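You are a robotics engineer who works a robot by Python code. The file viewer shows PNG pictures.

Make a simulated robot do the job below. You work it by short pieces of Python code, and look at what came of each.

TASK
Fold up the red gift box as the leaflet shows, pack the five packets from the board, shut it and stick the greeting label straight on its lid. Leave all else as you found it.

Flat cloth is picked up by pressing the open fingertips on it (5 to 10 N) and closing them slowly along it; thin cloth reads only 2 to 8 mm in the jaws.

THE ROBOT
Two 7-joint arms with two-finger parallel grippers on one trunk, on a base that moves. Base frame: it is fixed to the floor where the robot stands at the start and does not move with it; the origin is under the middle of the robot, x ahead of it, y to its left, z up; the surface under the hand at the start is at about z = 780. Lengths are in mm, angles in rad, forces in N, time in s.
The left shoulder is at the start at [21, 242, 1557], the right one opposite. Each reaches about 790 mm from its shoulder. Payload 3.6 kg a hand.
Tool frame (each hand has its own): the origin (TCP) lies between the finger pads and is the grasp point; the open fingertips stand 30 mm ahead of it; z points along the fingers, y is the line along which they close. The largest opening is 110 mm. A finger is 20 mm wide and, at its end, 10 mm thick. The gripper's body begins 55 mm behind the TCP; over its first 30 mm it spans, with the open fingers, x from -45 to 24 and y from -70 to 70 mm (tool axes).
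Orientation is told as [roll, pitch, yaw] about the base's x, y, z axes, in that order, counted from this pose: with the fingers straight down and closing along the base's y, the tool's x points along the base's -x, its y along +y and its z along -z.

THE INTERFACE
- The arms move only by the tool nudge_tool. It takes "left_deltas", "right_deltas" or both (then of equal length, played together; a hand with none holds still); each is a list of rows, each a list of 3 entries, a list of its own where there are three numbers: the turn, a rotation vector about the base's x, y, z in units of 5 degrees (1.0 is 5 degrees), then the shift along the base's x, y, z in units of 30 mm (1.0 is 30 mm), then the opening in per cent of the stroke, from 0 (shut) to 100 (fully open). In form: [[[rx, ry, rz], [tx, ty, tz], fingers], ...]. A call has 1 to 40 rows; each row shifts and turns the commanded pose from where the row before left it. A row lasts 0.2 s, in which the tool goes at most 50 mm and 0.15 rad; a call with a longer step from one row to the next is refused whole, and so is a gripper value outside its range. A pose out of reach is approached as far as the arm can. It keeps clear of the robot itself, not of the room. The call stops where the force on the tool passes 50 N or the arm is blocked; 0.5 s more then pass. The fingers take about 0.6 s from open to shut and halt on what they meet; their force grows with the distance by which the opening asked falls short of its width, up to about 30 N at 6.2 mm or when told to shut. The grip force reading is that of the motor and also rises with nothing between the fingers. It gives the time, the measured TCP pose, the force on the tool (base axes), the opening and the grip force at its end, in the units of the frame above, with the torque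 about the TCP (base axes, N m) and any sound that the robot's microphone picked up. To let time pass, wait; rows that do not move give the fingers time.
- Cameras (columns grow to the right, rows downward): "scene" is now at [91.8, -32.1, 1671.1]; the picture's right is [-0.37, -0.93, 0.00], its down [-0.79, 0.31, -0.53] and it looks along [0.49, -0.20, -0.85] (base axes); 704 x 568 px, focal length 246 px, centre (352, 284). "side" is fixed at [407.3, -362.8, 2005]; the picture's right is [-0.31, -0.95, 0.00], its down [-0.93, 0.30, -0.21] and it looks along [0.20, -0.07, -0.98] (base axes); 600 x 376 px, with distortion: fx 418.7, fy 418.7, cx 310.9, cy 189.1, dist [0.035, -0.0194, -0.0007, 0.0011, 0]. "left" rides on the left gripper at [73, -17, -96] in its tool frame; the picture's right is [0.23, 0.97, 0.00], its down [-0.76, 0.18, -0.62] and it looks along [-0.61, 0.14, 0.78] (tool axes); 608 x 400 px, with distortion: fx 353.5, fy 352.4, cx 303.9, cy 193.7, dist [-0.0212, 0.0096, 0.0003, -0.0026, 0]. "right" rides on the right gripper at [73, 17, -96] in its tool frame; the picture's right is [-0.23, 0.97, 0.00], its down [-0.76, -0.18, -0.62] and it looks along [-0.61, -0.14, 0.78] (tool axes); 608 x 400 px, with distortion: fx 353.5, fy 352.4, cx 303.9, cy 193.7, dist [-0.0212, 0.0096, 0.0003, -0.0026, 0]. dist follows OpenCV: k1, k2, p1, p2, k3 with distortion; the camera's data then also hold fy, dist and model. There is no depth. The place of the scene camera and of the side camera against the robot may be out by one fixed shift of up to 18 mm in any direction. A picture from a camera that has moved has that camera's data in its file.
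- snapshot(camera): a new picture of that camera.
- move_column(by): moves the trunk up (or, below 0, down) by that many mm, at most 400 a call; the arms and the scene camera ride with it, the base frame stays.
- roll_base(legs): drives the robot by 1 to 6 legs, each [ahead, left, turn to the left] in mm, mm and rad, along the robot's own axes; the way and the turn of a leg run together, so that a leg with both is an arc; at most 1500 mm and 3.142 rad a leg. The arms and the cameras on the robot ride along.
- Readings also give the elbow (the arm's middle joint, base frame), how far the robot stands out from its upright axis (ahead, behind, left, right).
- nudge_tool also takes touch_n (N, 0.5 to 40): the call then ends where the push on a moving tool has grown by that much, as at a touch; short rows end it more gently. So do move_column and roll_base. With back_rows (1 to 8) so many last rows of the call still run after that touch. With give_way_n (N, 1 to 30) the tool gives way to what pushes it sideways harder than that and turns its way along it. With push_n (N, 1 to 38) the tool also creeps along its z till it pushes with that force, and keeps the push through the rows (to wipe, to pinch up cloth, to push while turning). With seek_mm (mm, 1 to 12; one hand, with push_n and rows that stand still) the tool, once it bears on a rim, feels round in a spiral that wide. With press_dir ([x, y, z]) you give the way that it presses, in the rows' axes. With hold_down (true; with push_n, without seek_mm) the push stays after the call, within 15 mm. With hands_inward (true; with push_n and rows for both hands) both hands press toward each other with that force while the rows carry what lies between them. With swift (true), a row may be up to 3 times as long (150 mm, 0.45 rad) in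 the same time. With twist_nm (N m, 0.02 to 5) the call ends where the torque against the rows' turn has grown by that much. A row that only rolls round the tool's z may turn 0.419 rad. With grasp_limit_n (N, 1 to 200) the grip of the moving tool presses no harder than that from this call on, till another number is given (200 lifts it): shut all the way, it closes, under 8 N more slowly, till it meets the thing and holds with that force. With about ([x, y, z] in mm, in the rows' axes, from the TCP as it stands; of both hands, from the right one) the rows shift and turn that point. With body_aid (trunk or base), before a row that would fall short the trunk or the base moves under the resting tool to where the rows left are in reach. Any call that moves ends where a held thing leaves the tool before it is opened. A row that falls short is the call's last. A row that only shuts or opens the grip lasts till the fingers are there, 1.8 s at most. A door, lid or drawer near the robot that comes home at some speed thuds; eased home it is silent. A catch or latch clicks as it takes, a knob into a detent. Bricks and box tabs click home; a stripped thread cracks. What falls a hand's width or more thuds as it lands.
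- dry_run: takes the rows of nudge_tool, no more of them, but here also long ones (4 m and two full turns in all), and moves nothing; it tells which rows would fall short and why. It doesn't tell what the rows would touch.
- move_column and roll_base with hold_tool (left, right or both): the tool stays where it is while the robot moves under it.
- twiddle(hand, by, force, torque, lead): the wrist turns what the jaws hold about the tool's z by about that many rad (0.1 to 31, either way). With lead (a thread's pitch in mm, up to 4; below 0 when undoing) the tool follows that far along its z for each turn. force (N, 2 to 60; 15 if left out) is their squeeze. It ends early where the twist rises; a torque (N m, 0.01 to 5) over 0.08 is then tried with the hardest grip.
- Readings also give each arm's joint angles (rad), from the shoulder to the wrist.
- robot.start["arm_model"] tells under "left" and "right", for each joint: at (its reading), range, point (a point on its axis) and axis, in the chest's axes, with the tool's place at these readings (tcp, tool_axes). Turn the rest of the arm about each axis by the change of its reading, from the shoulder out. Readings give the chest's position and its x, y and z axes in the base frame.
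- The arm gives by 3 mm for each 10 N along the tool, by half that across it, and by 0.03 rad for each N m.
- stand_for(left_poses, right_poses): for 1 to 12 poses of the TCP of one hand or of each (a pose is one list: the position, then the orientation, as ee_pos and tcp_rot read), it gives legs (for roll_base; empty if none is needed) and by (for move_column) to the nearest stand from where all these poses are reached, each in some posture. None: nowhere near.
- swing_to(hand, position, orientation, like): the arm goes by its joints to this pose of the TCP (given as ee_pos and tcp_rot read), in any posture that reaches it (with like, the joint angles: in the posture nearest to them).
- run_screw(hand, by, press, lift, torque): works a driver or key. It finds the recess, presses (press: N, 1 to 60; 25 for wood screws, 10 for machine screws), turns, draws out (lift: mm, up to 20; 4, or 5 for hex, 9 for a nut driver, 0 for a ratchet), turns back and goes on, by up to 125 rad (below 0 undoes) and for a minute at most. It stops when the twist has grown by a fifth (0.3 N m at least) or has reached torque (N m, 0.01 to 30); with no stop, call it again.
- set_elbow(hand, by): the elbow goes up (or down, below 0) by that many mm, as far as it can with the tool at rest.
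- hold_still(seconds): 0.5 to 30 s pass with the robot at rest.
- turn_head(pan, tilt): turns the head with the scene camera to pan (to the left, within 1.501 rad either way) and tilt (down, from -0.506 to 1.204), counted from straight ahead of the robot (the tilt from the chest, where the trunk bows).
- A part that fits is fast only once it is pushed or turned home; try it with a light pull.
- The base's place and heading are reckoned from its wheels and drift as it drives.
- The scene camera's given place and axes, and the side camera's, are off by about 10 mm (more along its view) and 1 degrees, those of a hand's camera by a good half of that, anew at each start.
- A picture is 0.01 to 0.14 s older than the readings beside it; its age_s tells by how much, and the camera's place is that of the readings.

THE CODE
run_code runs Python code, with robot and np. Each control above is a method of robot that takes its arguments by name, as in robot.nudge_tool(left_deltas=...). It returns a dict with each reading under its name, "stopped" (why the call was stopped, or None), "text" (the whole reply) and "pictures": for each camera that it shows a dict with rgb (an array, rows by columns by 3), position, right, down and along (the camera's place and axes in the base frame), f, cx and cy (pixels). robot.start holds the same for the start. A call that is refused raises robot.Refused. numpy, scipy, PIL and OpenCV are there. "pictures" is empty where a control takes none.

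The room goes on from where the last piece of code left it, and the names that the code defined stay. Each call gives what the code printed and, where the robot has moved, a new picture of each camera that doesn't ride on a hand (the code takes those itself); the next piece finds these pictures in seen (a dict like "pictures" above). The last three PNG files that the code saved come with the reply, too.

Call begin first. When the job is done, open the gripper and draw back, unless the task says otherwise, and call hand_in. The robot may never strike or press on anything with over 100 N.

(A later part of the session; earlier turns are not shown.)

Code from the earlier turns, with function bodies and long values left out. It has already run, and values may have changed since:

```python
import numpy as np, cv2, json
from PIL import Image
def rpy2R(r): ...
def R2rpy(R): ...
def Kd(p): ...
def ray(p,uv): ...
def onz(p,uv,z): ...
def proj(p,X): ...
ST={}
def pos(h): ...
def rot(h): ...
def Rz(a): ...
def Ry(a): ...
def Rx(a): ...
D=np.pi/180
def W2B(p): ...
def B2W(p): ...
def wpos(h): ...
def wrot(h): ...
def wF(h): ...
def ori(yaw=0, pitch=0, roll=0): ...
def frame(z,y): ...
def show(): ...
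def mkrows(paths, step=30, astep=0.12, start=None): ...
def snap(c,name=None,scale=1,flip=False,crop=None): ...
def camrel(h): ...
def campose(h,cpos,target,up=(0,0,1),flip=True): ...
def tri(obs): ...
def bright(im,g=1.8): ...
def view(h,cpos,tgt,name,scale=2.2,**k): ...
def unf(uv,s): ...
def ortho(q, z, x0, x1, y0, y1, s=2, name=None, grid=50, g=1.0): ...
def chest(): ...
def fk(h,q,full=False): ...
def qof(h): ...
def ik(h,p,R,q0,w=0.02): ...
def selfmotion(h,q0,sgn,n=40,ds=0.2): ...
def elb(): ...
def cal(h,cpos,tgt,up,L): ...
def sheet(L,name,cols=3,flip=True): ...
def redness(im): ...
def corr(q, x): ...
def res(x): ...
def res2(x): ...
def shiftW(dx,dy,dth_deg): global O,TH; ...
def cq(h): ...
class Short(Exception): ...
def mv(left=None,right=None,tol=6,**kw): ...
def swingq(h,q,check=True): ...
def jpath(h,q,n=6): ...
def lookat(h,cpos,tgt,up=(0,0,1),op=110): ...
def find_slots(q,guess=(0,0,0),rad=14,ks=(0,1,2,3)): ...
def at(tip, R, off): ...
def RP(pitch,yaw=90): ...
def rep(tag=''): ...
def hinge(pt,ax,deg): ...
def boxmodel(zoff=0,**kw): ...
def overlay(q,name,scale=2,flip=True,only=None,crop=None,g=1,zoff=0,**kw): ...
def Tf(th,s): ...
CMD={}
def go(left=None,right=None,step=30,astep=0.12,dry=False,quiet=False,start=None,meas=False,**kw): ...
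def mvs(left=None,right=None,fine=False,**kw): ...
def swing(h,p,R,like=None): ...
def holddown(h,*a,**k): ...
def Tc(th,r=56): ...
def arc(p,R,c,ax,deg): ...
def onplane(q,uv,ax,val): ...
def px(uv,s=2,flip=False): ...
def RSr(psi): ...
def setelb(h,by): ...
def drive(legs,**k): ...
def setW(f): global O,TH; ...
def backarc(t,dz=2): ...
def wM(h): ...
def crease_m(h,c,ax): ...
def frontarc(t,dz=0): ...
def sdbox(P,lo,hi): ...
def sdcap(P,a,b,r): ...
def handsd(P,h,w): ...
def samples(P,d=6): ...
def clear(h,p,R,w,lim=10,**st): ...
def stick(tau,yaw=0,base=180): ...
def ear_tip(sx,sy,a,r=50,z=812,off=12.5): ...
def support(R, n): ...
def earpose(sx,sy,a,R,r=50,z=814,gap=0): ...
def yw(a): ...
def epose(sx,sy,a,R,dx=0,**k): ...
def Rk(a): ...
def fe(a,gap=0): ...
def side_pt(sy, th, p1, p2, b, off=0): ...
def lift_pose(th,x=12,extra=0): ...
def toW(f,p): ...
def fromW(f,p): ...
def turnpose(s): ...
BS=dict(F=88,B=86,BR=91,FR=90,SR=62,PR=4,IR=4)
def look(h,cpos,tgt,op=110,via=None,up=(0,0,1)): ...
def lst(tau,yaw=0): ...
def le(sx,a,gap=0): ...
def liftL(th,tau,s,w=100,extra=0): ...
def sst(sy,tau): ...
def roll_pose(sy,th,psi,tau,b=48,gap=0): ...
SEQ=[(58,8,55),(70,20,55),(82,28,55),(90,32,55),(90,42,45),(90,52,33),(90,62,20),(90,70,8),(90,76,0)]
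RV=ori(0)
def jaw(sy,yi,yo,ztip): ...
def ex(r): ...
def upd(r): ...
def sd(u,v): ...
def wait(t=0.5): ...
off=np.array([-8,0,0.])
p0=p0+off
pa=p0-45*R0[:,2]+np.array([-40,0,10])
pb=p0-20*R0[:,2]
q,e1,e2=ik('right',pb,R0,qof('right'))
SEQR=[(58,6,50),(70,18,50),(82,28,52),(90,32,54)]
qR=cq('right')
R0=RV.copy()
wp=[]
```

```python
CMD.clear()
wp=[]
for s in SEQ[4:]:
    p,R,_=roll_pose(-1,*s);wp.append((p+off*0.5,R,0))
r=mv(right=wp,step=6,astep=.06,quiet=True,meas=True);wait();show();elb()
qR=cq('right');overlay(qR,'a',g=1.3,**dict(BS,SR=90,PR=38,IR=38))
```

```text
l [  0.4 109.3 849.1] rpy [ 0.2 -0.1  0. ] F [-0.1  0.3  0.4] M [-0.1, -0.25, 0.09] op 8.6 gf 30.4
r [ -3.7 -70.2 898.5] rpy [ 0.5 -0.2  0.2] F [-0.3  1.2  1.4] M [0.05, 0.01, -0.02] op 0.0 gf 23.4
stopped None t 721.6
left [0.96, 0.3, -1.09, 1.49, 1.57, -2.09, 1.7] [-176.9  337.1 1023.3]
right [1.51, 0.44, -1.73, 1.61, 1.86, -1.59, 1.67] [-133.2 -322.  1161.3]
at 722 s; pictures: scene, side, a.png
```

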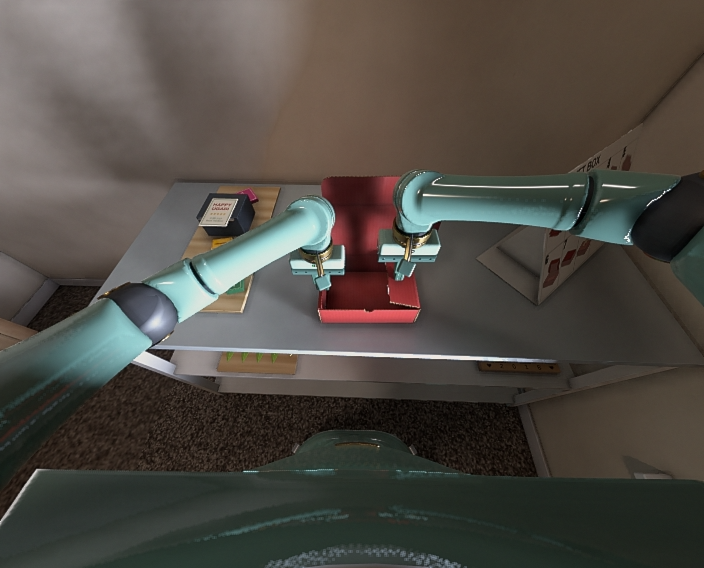

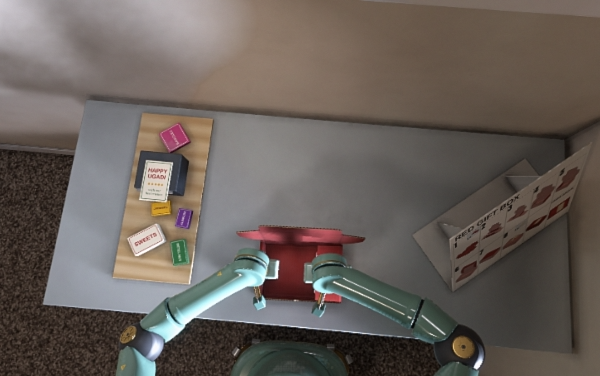

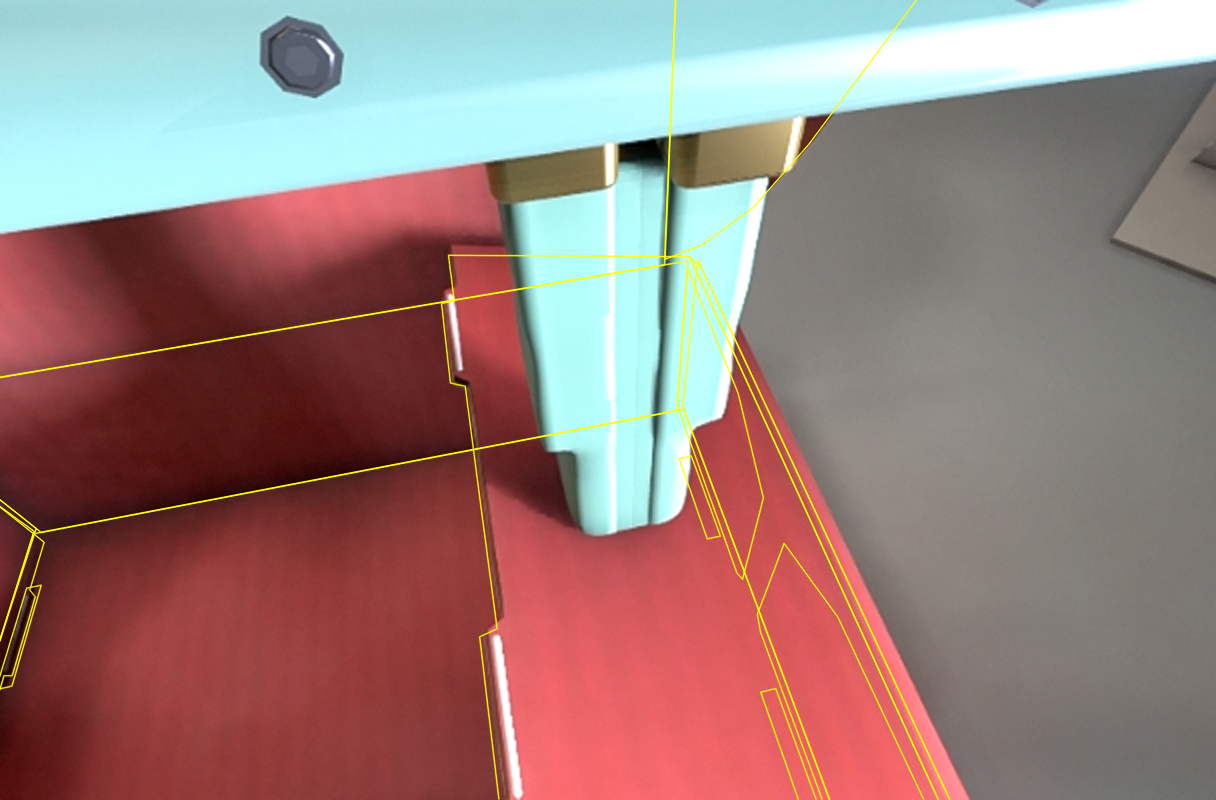

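```python
wp=[jaw(-1,yi,yo,z) for yi,yo,z in zip(np.linspace(70,64,12),np.linspace(74,130,12),np.linspace(868,864,12))]
r=mv(right=wp,step=6,quiet=True);wait();show()
r=go(right=[jaw(-1,64,130,843)],step=4,touch_n=10,quiet=True);print(ex(r));wait();show()
qR=cq('right');overlay(qR,'a',g=1.3,**dict(BS,SR=85,PR=52,IR=52))
```

```text
l [  0.4 109.1 849.1] rpy [ 0.1 -0.2 -0.2] F [-1.3  0.6  2.2] M [-0.13, -0.14, -0.04] op 8.6 gf 30.0
r [  0.8 -92.7 895. ] rpy [0.3 0.1 0.3] F [-1.4  0.7  0.5] M [0.11, -0.02, 0.03] op 66.7 gf 0.8
stopped None t 724.7
[]
l [  0.4 109.2 849.1] rpy [ 0.1 -0.2 -0.2] F [-1.6  0.3  1.2] M [-0.11, -0.14, -0.05] op 8.6 gf 30.2
r [  0.3 -93.7 874.4] rpy [0.3 0.1 0.3] F [ 1.2 -0.1  2. ] M [0.04, -0.02, -0.02] op 66.7 gf 0.2
stopped None t 726.8
at 727 s; pictures: scene, side, a.png
```

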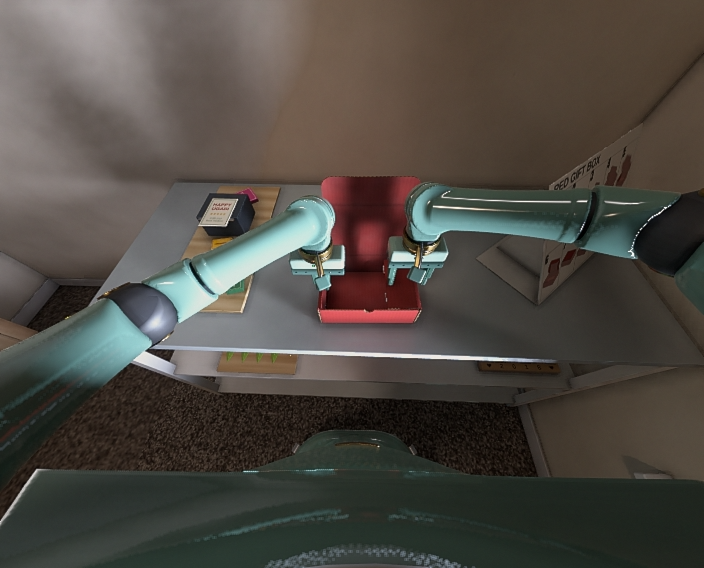

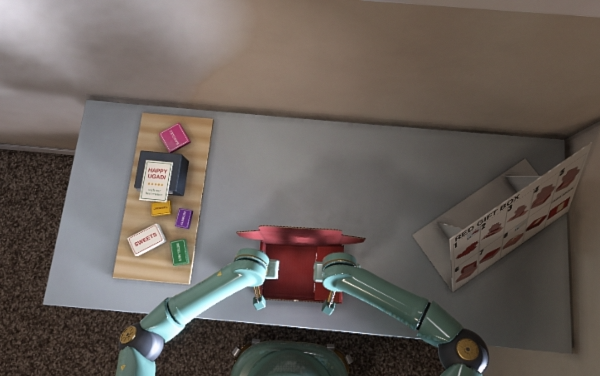

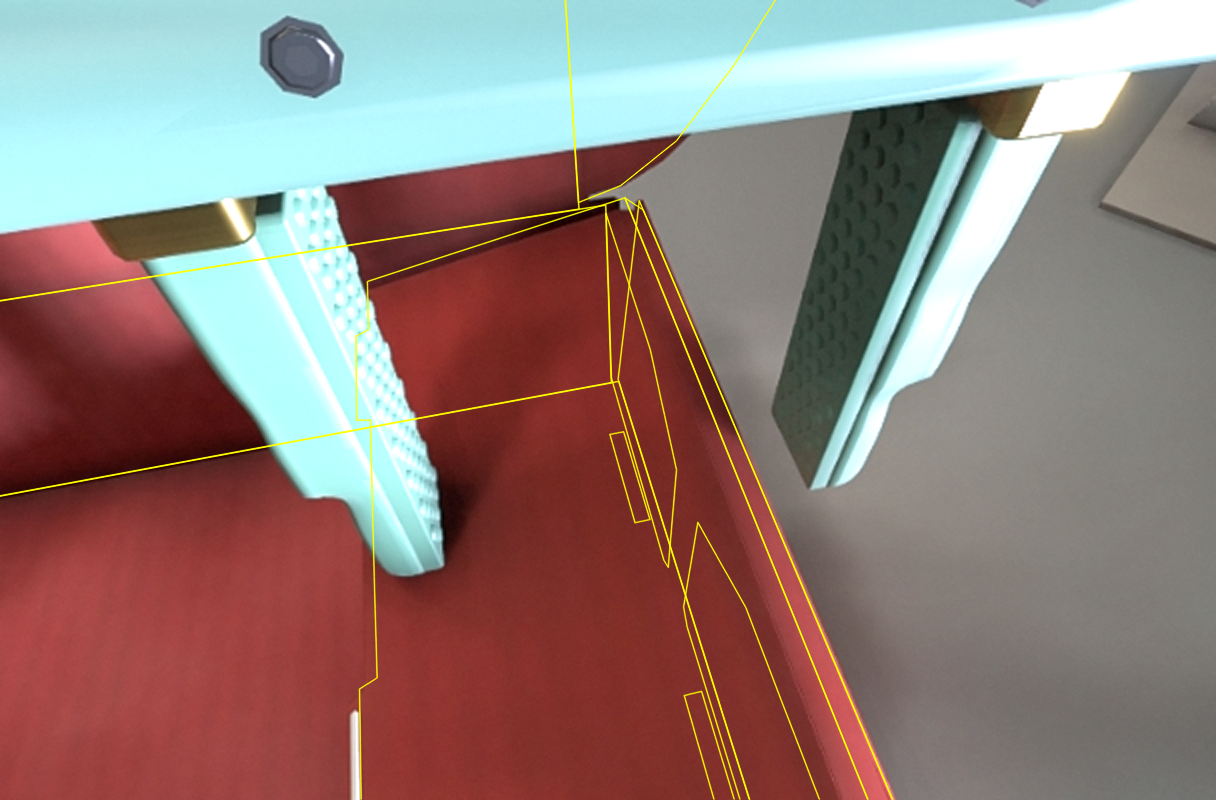

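```python
r=go(right=[jaw(-1,63,124,842),jaw(-1,63,119,841),jaw(-1,63,114.5,840)],step=2,quiet=True,meas=True);print(ex(r));wait();show()
for yi,z in((67,830),(72,818),(78,806),(83,795)):
    r=go(right=[jaw(-1,yi,114.5,z)],step=3,touch_n=12,quiet=True);print(ex(r));wait();rep(str(yi))
    if r['stopped'] and 'left the tool' not in r['stopped']: break
show()
qR=cq('right');overlay(qR,'a',g=1.3,**dict(BS,SR=90,PR=85,IR=72))
```

```text
[]
l [  0.4 109.5 849.1] rpy [ 0.3 -0.2 -0.4] F [-1.1  1.1  2. ] M [0.13, 0.2, -0.03] op 8.6 gf 29.9
r [ -0.8 -89.  868.4] rpy [ 0.1  0.1 -0.2] F [ 0.4 -2.   1.8] M [0.0, -0.02, 0.0] op 51.9 gf 0.8
stopped None t 728.9
[]
67 L [  0.3 109.1 849.1] [-0.4  0.6  0.3] R [ -1.3 -93.  859.3] [-0.1  0.8  1.1] None
[]
72 L [  0.4 109.3 849.1] [ 0.5 -0.5  0.3] R [ -0.9 -94.5 848.7] [ 0.  -0.5  2.9] None
['stopped in row 5 (right hand): the held thing left the tool; the commanded pose is now the measured one']
78 L [  0.7 109.  849.1] [ 0.2 -0.1  0.8] R [  0.4 -98.  835.8] [ 0.2  0.6 -1. ] None
["stopped in row 4 (right hand): the force on the tool changed by as much as was asked; the commanded pose now lies on the row's line, as far along as the tool got"]
83 L [  1.3 110.4 849.6] [-0.2  2.1  2.2] R [ -0.7 -98.9 829.8] [-0.2 -2.2  1.4] None
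l [  1.3 110.4 849.6] rpy [ 0.3 -0.4 -0.2] F [-0.2  2.1  2.2] M [0.19, 0.32, -0.05] op 8.6 gf 29.6
r [ -0.7 -98.9 829.8] rpy [-0.1  0.   0. ] F [-0.2 -2.2  1.4] M [-0.05, -0.03, -0.05] op 32.1 gf 2.6
stopped None t 736.8
at 737 s; pictures: scene, side, a.png
```

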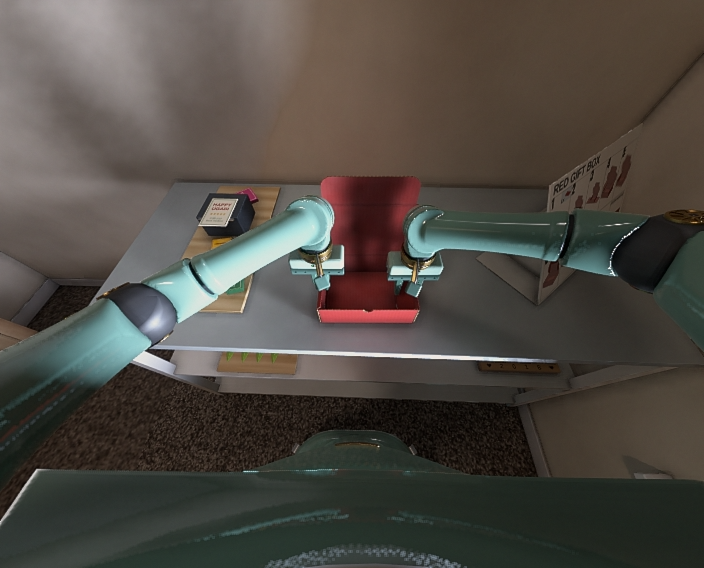

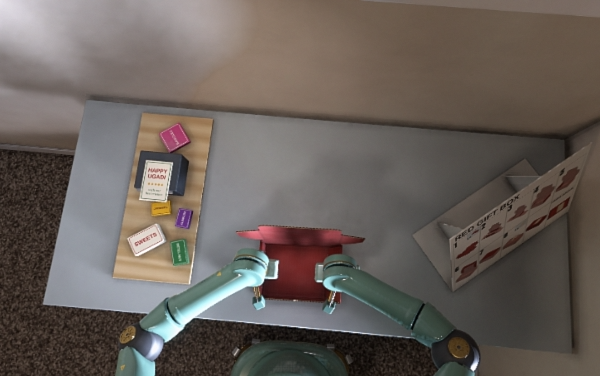

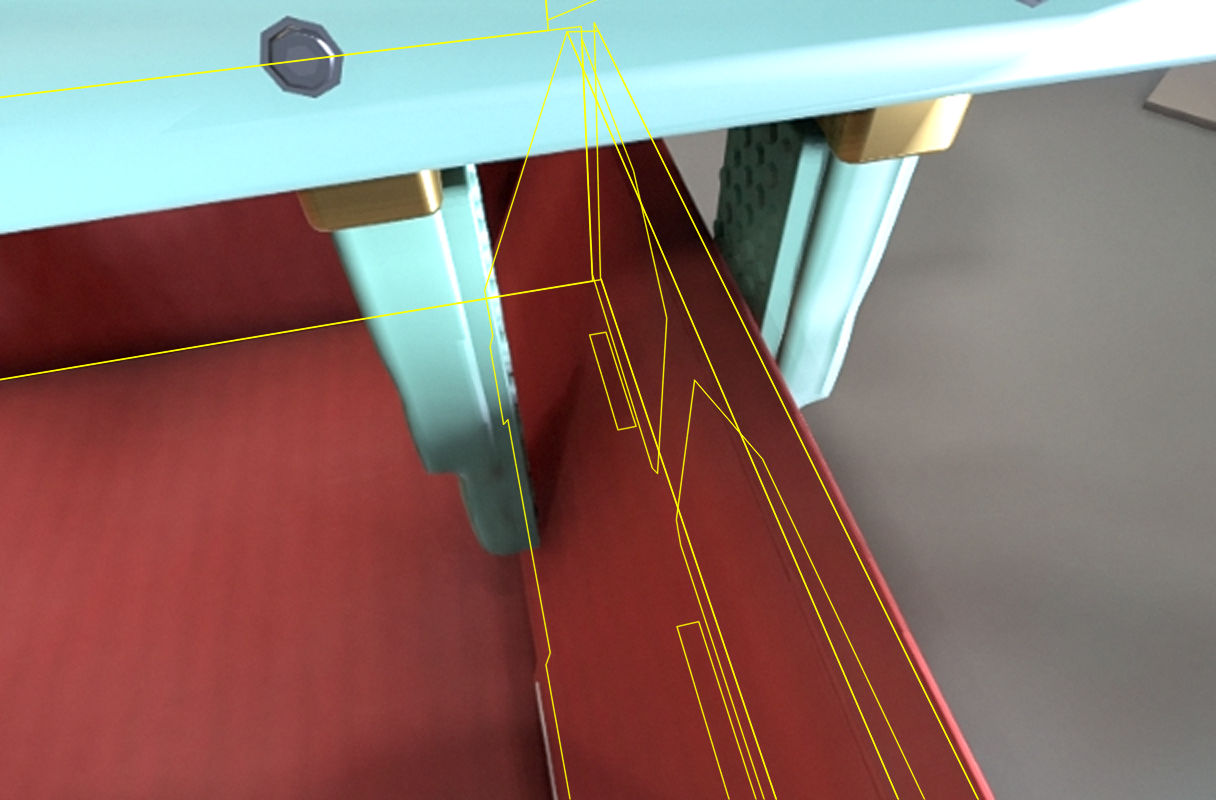

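```python
r=go(right=[jaw(-1,79,114.5,800),jaw(-1,79,114.5,795)],step=2,quiet=True,meas=True);print(ex(r));wait();rep()
for yi in(85,90,95,100,104,110):
    w=114.5-yi
    r=go(right=[(np.array([0,-(114.2-max(w+2,9)/2),825.5]),RV,w)],step=2,quiet=True,grasp_limit_n=26);wait(.6)
    print(yi,ex(r),wpos('right'),wF('right'),ST['right_opening'],ST['right_grip_force'])
    if ST['right_opening']>w+7 and w>8: break
show()
qR=cq('right');overlay(qR,'a',g=1.3,**dict(BS,SR=90,PR=90,IR=90))
```

```text
[]
 L [  1.3 110.3 849.6] [0.  2.4 3.1] R [ -0.4 -95.9 825.2] [-0.1 -1.3  2.2] None
85 [] [ -0.3 -97.4 823.8] [-1.5 -6.   4.3] 32.4 5.7
90 [] [  0.9 -99.4 824.9] [ 0.  -3.   1.2] 27.1 13.0
95 [] [  -0.4 -102.1  825.5] [-0.7 -1.6  2.1] 24.5 22.5
100 [] [  -0.5 -105.6  825.4] [-0.2 -0.4  4.3] 21.0 20.9
104 [] [   0.8 -106.8  825.6] [-1.  -0.5  4.6] 16.3 20.9
110 [] [   0.9 -107.5  826. ] [-0.8 -0.1  4.3] 12.3 19.8
l [  0.8 109.6 850.1] rpy [ 0.1 -0.4 -0.1] F [ 1.1 -0.1  1.9] M [0.17, 0.52, -0.01] op 8.6 gf 30.0
r [   0.9 -107.5  826. ] rpy [ 0.6  0.1 -0. ] F [-0.8 -0.1  4.3] M [0.24, -0.26, 0.01] op 12.3 gf 19.8
stopped None t 746.9
at 747 s; pictures: scene, side, a.png
```

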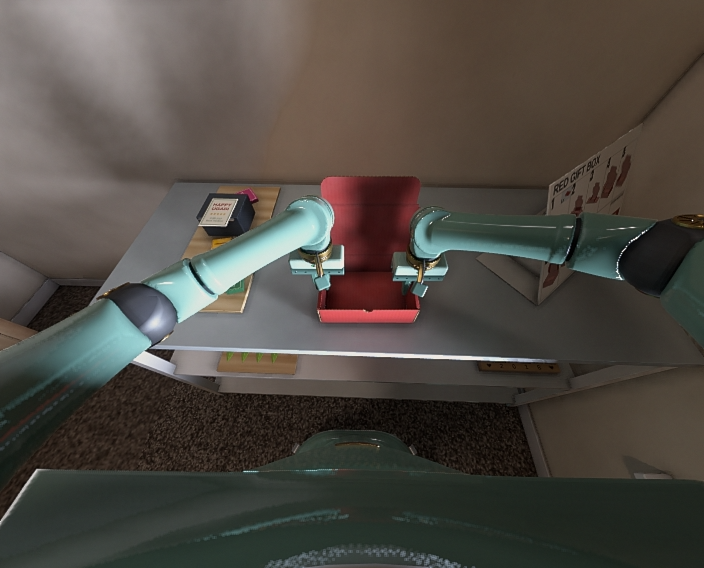

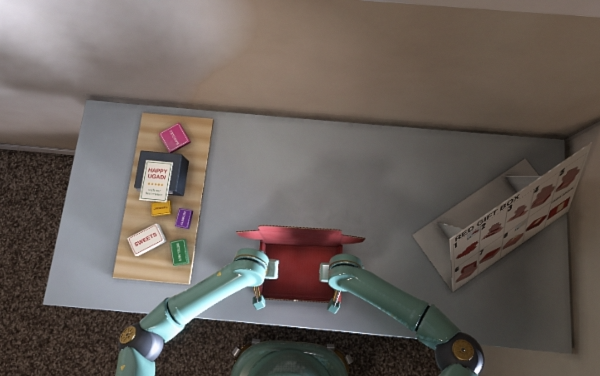

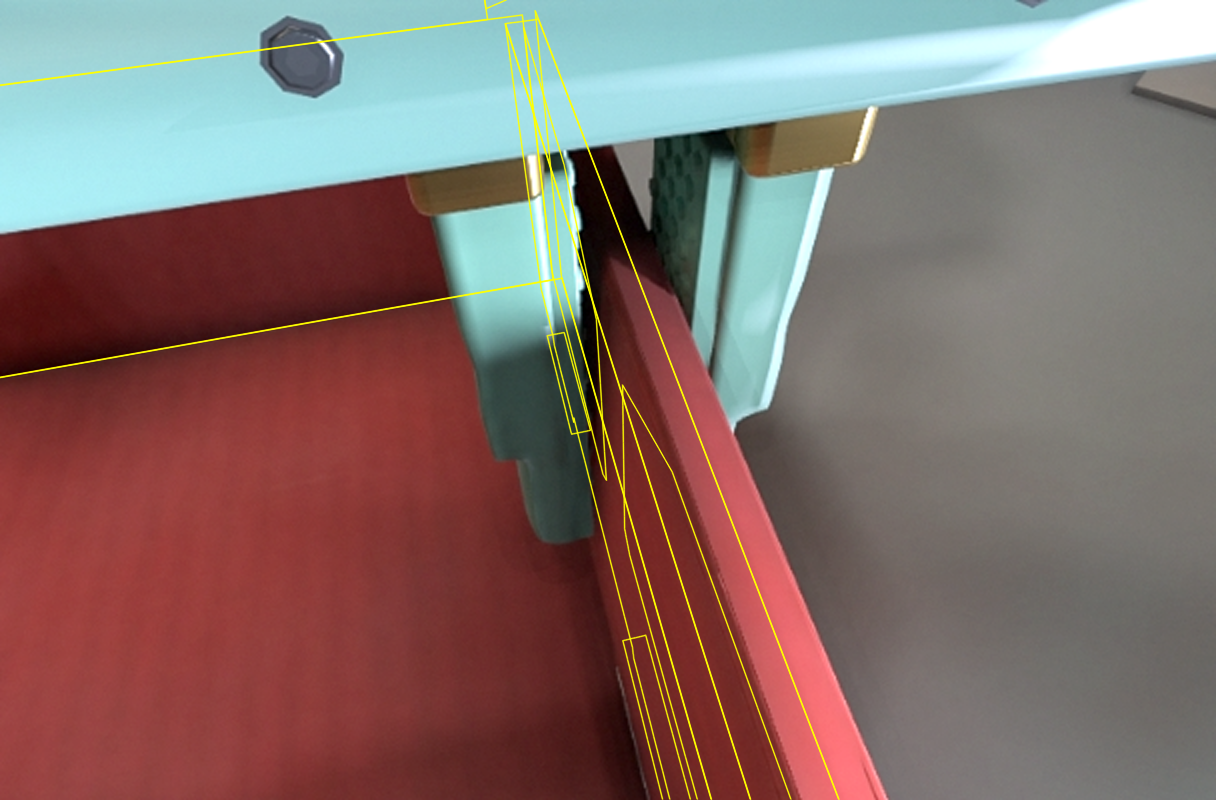

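```python
r=wait(1);print(ST['right_opening'],ST['right_grip_force'])
r=go(right=[(np.array([0,-109.3,825.5]),RV,0)],step=2,quiet=True,grasp_limit_n=200);print(r['text']);r=wait(1);show()
print(r.keys())
```

```text
8.7 20.9
clock: 748.2
left_ee_pos: [475.8, -244.3, 850.1]
left_tcp_rot: [0.004, -0.007, -0.385]
left_force: [1.2, 2.1, 1.7]
left_moment: [0.0, -0.04, 0.02]
left_opening: 8.6
left_grip_force: 30.0
left_joint angles: [0.963, 0.302, -1.091, 1.494, 1.564, -2.086, 1.691]
left_elbow: [393.4, 32.7, 1024.4]
right_ee_pos: [392.1, -447.9, 826.7]
right_tcp_rot: [-0.001, -0.001, -0.385]
right_force: [0.3, -3.6, 4.7]
right_moment: [-0.06, 0.06, 0.05]
right_opening: 8.7
right_grip_force: 20.7
right_joint angles: [1.358, 0.485, -1.74, 1.508, 1.707, -1.47, 1.513]
right_elbow: [167.3, -601.3, 1117.5]
right joints allow a turn about the tool's z of: [1.745, -4.538]
trunk travel left (down, up): [-333.0, 430.0]
robot x, y, heading: [-0.9, -135.2, -0.395]
stands out: [537.0, 301.0, 384.0, 432.0]
chest position: [38.5, -155.0, 1220.1]
chest axes: [[0.9171, -0.3802, -0.1196], [0.383, 0.9238, 0.0], [0.1105, -0.0458, 0.9928]]
head pan, tilt: [0.002, 0.998]
stops so far: 2
l [  0.9 110.1 850.1] rpy [ 0.2 -0.4 -0.1] F [-0.7  3.   0.3] M [0.01, -0.06, 0.02] op 8.6 gf 30.0
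r [  -0.7 -110.   826.7] rpy [-0.1 -0.1 -0.1] F [ 1.9 -2.5  5.1] M [-0.04, 0.05, 0.01] op 8.7 gf 20.6
stopped None t 749.2
dict_keys(['stopped', 'text', 'clock', 'left_ee_pos', 'left_tcp_rot', 'left_force', 'left_mean force', 'left_moment', 'left_opening', 'left_grip_force', 'left_joint angles', 'left_elbow', 'right_ee_pos', 'right_tcp_rot', 'right_force', 'right_mean force', 'right_moment', 'right_opening', 'right_grip_force', 'right_joint angles', 'right_elbow', 'trunk travel left (down, up)', 'robot x, y, heading', 'stands out', 'chest position', 'chest axes', 'head pan, tilt', 'stops so far', 'pictures'])
at 749 s; pictures: scene, side
```

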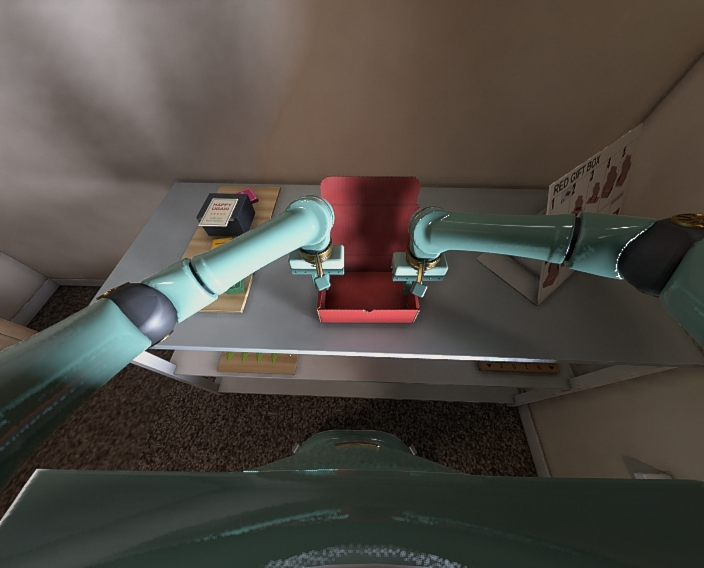

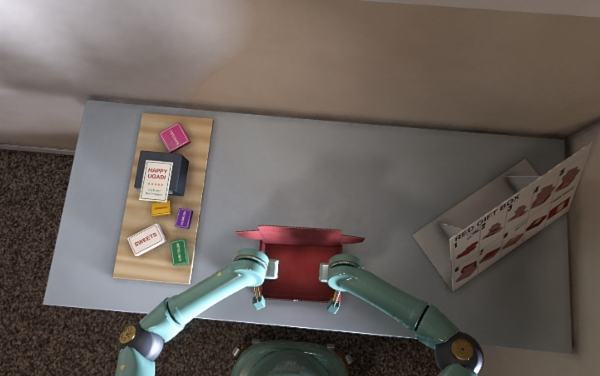

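```python
p=wpos('right')
go(right=[(p,RV,26)],quiet=True,meas=True);wait(.7);show()
mvs(right=[(np.array([0,-109.3,897.]),RV,26)],step=15,quiet=True)
qR=cq('right');overlay(qR,'a',g=1.3,only=['no'],**BS)
mvs(right=[(np.array([0,-108,897.]),RV,0)],quiet=True,fine=True);wait(.5)
r=go(right=[(np.array([0,-108,876.]),RV,0)],step=1.5,touch_n=3,quiet=True);wait(.5);rep()
p=wpos('right')
for dz in(1,2,4,6,8,10,12):
    r=go(right=[(p-[0,0,dz],RV,0)],step=1,quiet=True);wait(.5);print(dz,wpos('right'),wF('right'))
    if wF('right')[2]>27: break
mvs(right=[(np.array([0,-108,900.]),RV,0)],quiet=True)
qR=cq('right');overlay(qR,'b',g=1.3,only=['no'],**BS)
```

```text
l [  1.  109.6 850.1] rpy [ 0.1 -0.4 -0.1] F [-0.2 -0.8  1.2] M [-0.07, -0.1, -0.01] op 8.6 gf 29.8
r [   0.1 -108.7  824. ] rpy [ 0.1  0.1 -0.1] F [-0.1  0.2  0.6] M [0.02, 0.03, 0.0] op 25.8 gf 0.1
stopped None t 751.4
 L [  1.  109.6 850.1] [-0.4  0.5  0.6] R [  -1.4 -107.1  883.2] [-1.9 -0.7  1.1] None
1 [  -1.6 -107.   883.1] [ 0.4 -1.2  3.3]
2 [  -1.8 -107.   882.9] [ 0.5 -1.1  7.1]
4 [  -1.8 -106.9  882.8] [-1.3 -1.3  7.7]
6 [  -1.7 -107.   882.7] [-3.9  0.5 15.6]
8 [  -0.3 -108.   882.9] [-6.2 -0.6 20.4]
10 [  -0.2 -107.9  882.8] [-5.5 -1.  24.7]
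12 [  -0.2 -107.4  882.8] [-7.3 -2.1 30.1]
at 768 s; pictures: scene, side, a.png, b.png
```

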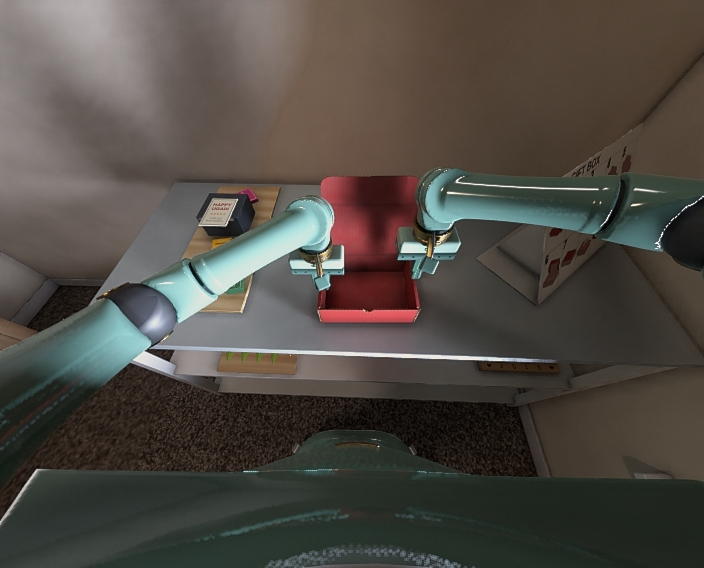

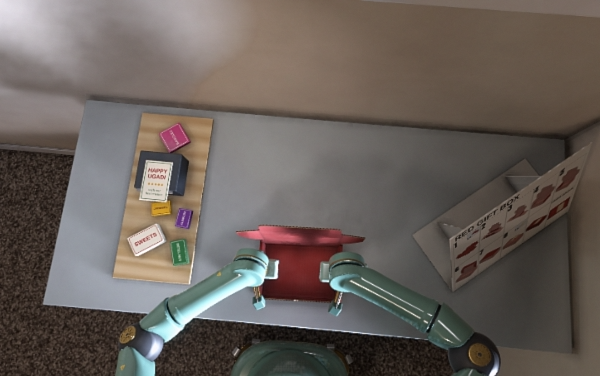

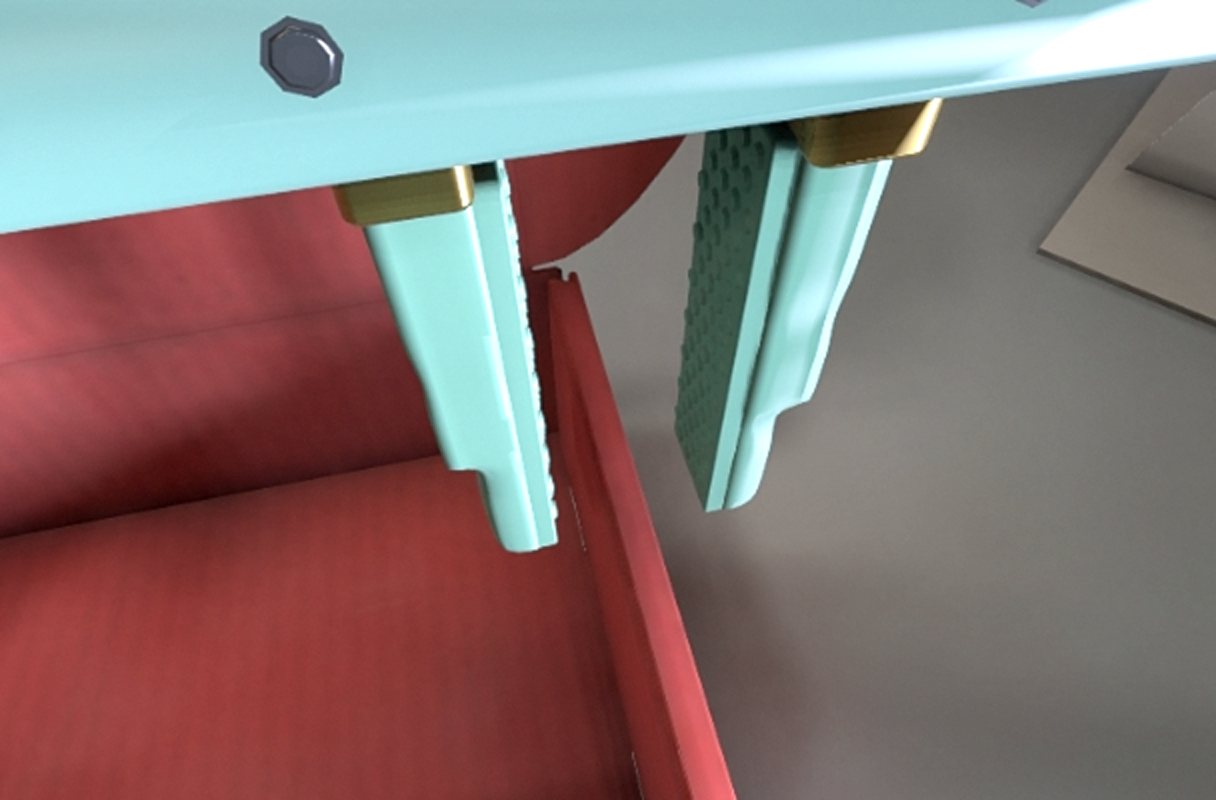

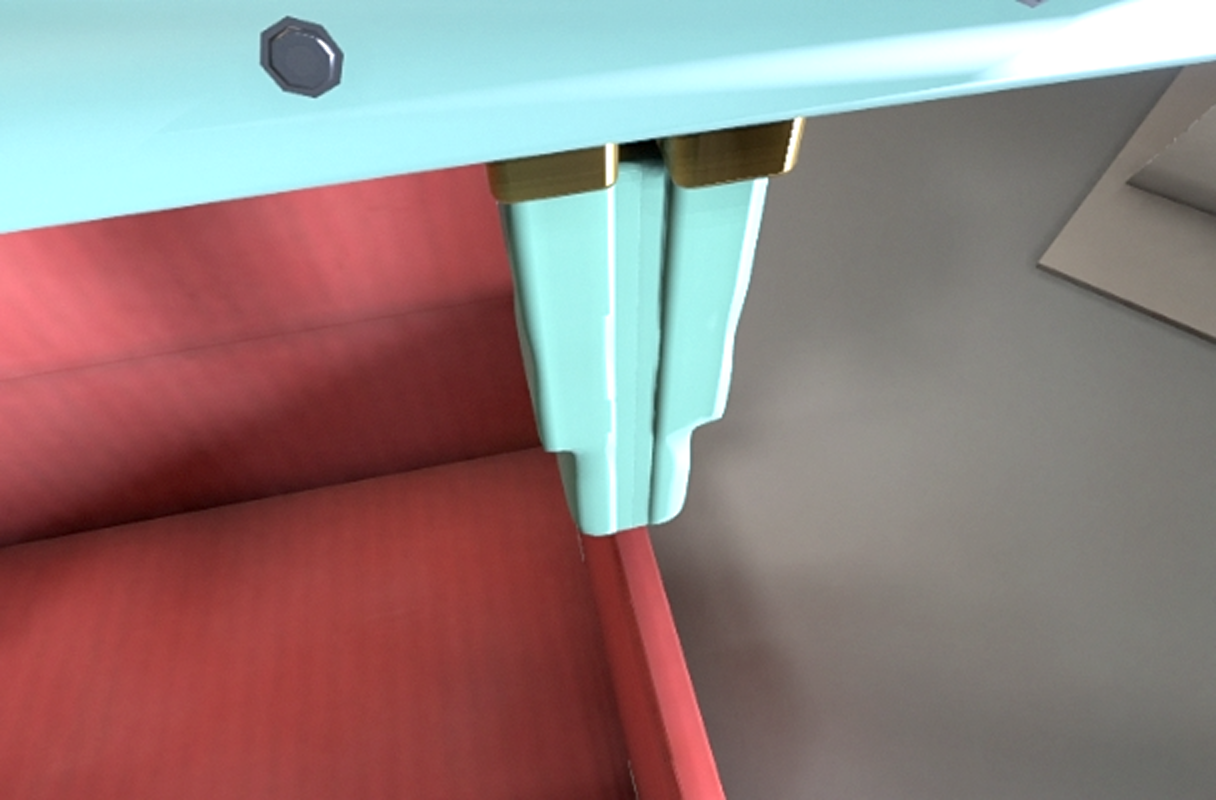

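```python
BS.update(SR=90,PR=90,IR=90)
p=wpos('left')
go(left=[(p,RV,30)],quiet=True,meas=True);wait(.6)
mvs(left=[(np.array([0,109.3,930.]),RV,30)],right=[(np.array([-80,-230,1000.]),RV,0)],quiet=True,meas=True)
R2=Rx(-25*D)@ori(-90)
print(clear('left',np.array([-5,-45,835.]),R2,0,**BS))
mvs(left=[(np.array([-25,40,930.]),ori(-60),0),(np.array([-5,-15,900.]),R2,0),(np.array([-5,-45,835.]),R2,0)],step=20);elb()
qL=cq('left');overlay(qL,'a',g=1.8,only=['nothing'],scale=3,crop=(90,80,510,320),**BS)
```

```text
[]
l [ -4.  -43.5 835.8] rpy [ -0.1 -25.2 -90.1] F [-0.2 -0.1  1.1] M [-0.04, -0.01, -0.02] op 0.0 gf 20.7
r [ -77.7 -231.7 1002.5] rpy [ 0.2 -0.2 -0.1] F [-0.4  0.2 -0.1] M [0.02, 0.01, 0.06] op 0.1 gf 23.4
stopped None t 776.1
left [0.77, -0.04, -0.82, 1.27, 1.28, -1.72, -0.23] [-212.9  238.3  982.8]
right [1.73, 1.04, -1.71, 2.13, 2.08, -1.77, 1.62] [-242.1 -468.7 1220.5]
at 776 s; pictures: scene, side, a.png
```

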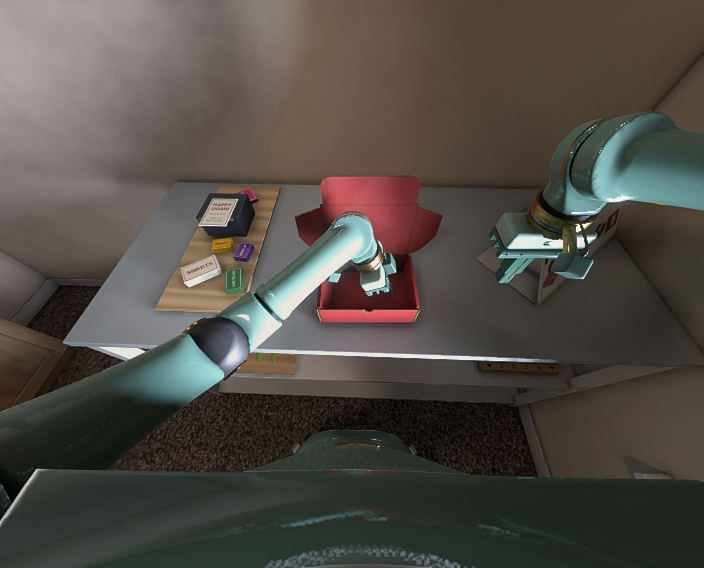

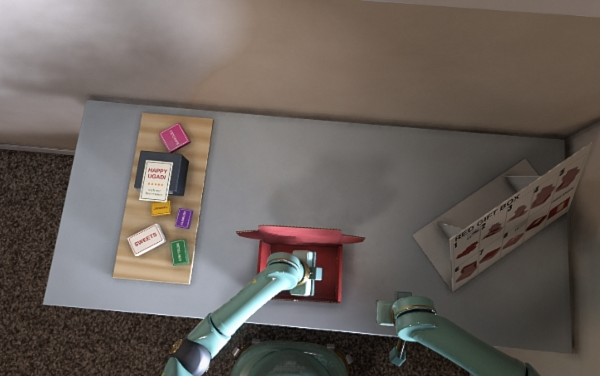

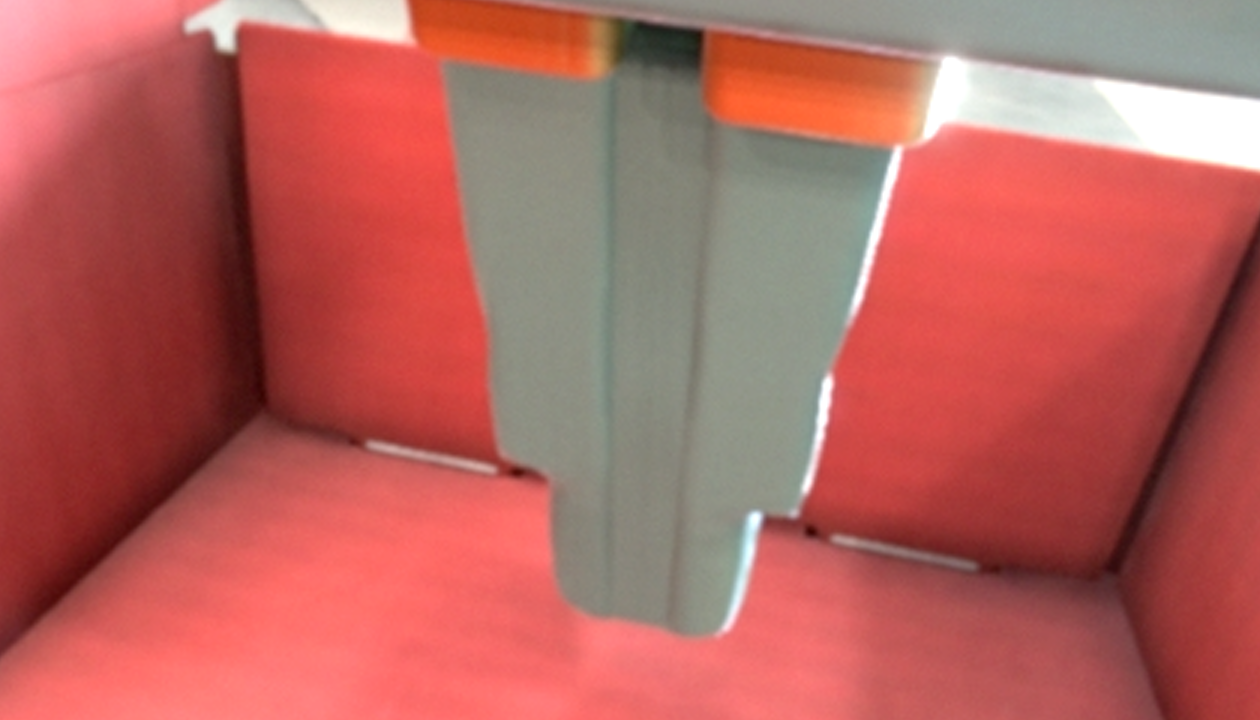

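```python
ims=[cq('left')['rgb'].astype(float) for i in range(6)]
im=np.mean(ims,0).astype(np.uint8)[::-1,::-1]
# flipped coords
def zc(x0,y0,x1,y1,s=12): return cv2.resize(bright(np.ascontiguousarray(im[y0:y1,x0:x1]),1.8),None,fx=s,fy=s,interpolation=cv2.INTER_CUBIC)
a=zc(180,205,290,250);b=zc(355,240,465,285)
Image.fromarray(np.vstack([a,b])).save('a.png')
```

```text
at 776 s; pictures: a.png
```

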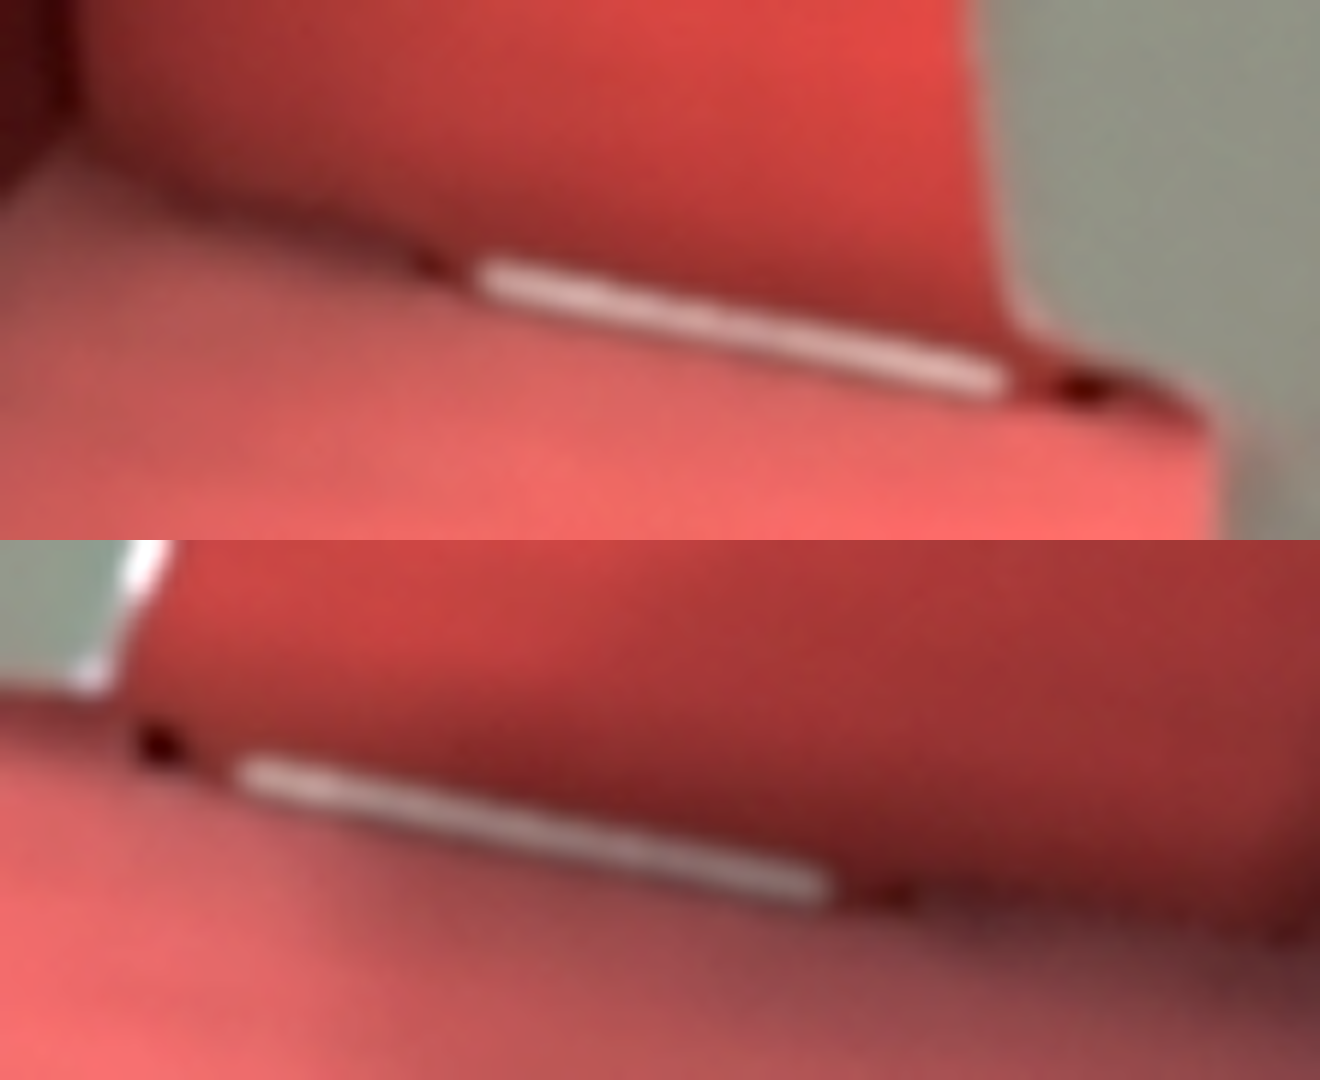

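```python
mvs(left=[(np.array([-5,-15,900.]),R2,0),(np.array([-25,60,950.]),ori(-50),0),(np.array([-70,230,1000.]),RV,0)],quiet=True,step=25)
Rq=ori(0,-56);cp=np.array([-165,-108,876.]);pq=cp-Rq@np.array([73,17,-96.])
print(pq,pq-190*Rq[:,2],clear('right',pq,Rq,110,**BS))
q,e1,e2=ik('right',pq,Rq,qof('right'));print(q,e1,e2,fk('right',q,True)[2][3:6])
go(right=[(pq+[0,-30,60],Rq,110),(pq,Rq,110)],dry=True,meas=True)
```

```text
[ -44.6 -125.   882.8] [-202.1 -125.   989.1] []
[ 1.2  0.7 -2.   2.2  0.4 -1.8  2.4] 0.02852639942265726 0.0012841391802063827 [array([-200. , -395.5, 1092.1]), array([-185.5, -311.4, 1046.6]), array([-202. , -124.9,  989.3])]
12 every row is in reach
at 781 s; pictures: scene, side
```

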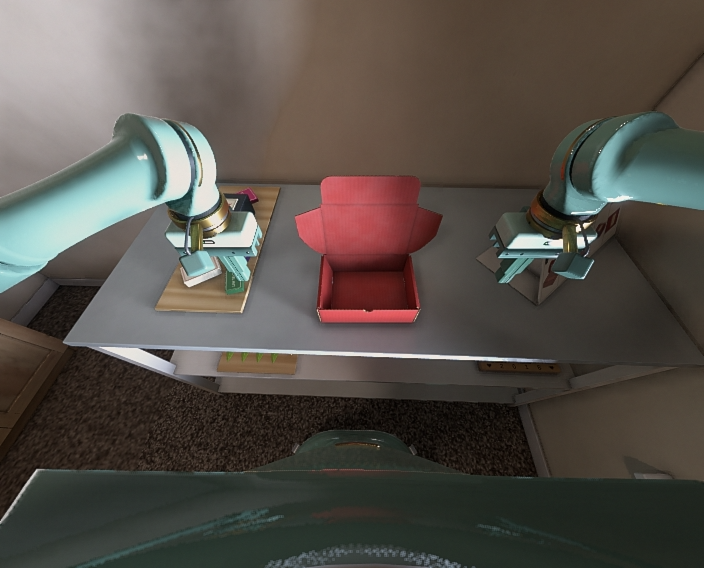

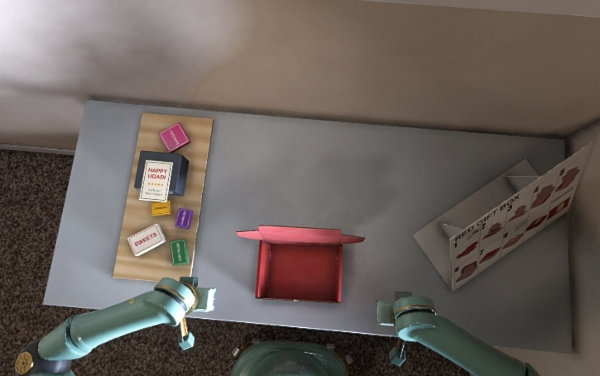

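```python
mvs(right=[(pq+[0,-30,60],Rq,110),(pq,Rq,110)],meas=True);elb()
qR=cq('right');overlay(qR,'a',g=1.2,only=['nothing'],**BS)
u=proj(qR,W2B([-75,-109,852]));u=np.ravel(u);print(u)
overlay(qR,'b',g=1.3,scale=10,crop=(u[0]-50,u[1]-40,u[0]+50,u[1]+40),only=['no'],**BS)
overlay(qR,'c',g=1.3,scale=10,crop=(u[0]-50,u[1]-40,u[0]+50,u[1]+40),**BS)
```

```text
l [-72.2 233.4 998.4] rpy [-0.3 -0.3 -0.1] F [1.  0.1 0.4] M [0.01, 0.03, 0.02] op 0.0 gf 20.9
r [ -48.7 -122.6  881.4] rpy [ -0.1 -55.8  -0.1] F [ 0.5  0.  -0.4] M [-0.03, 0.01, 0.0] op 109.9 gf 0.0
stopped None t 784.0
left [1.22, 0.84, -1.11, 2.12, 2.17, -2.27, 2.01] [-203.6  486.1 1126.9]
right [1.14, 0.72, -1.87, 2.19, 0.4, -1.79, 2.37] [-208.1 -400.7 1078.2]
[323.2  81.9]
at 784 s; pictures: scene, side, a.png, b.png, c.png
```

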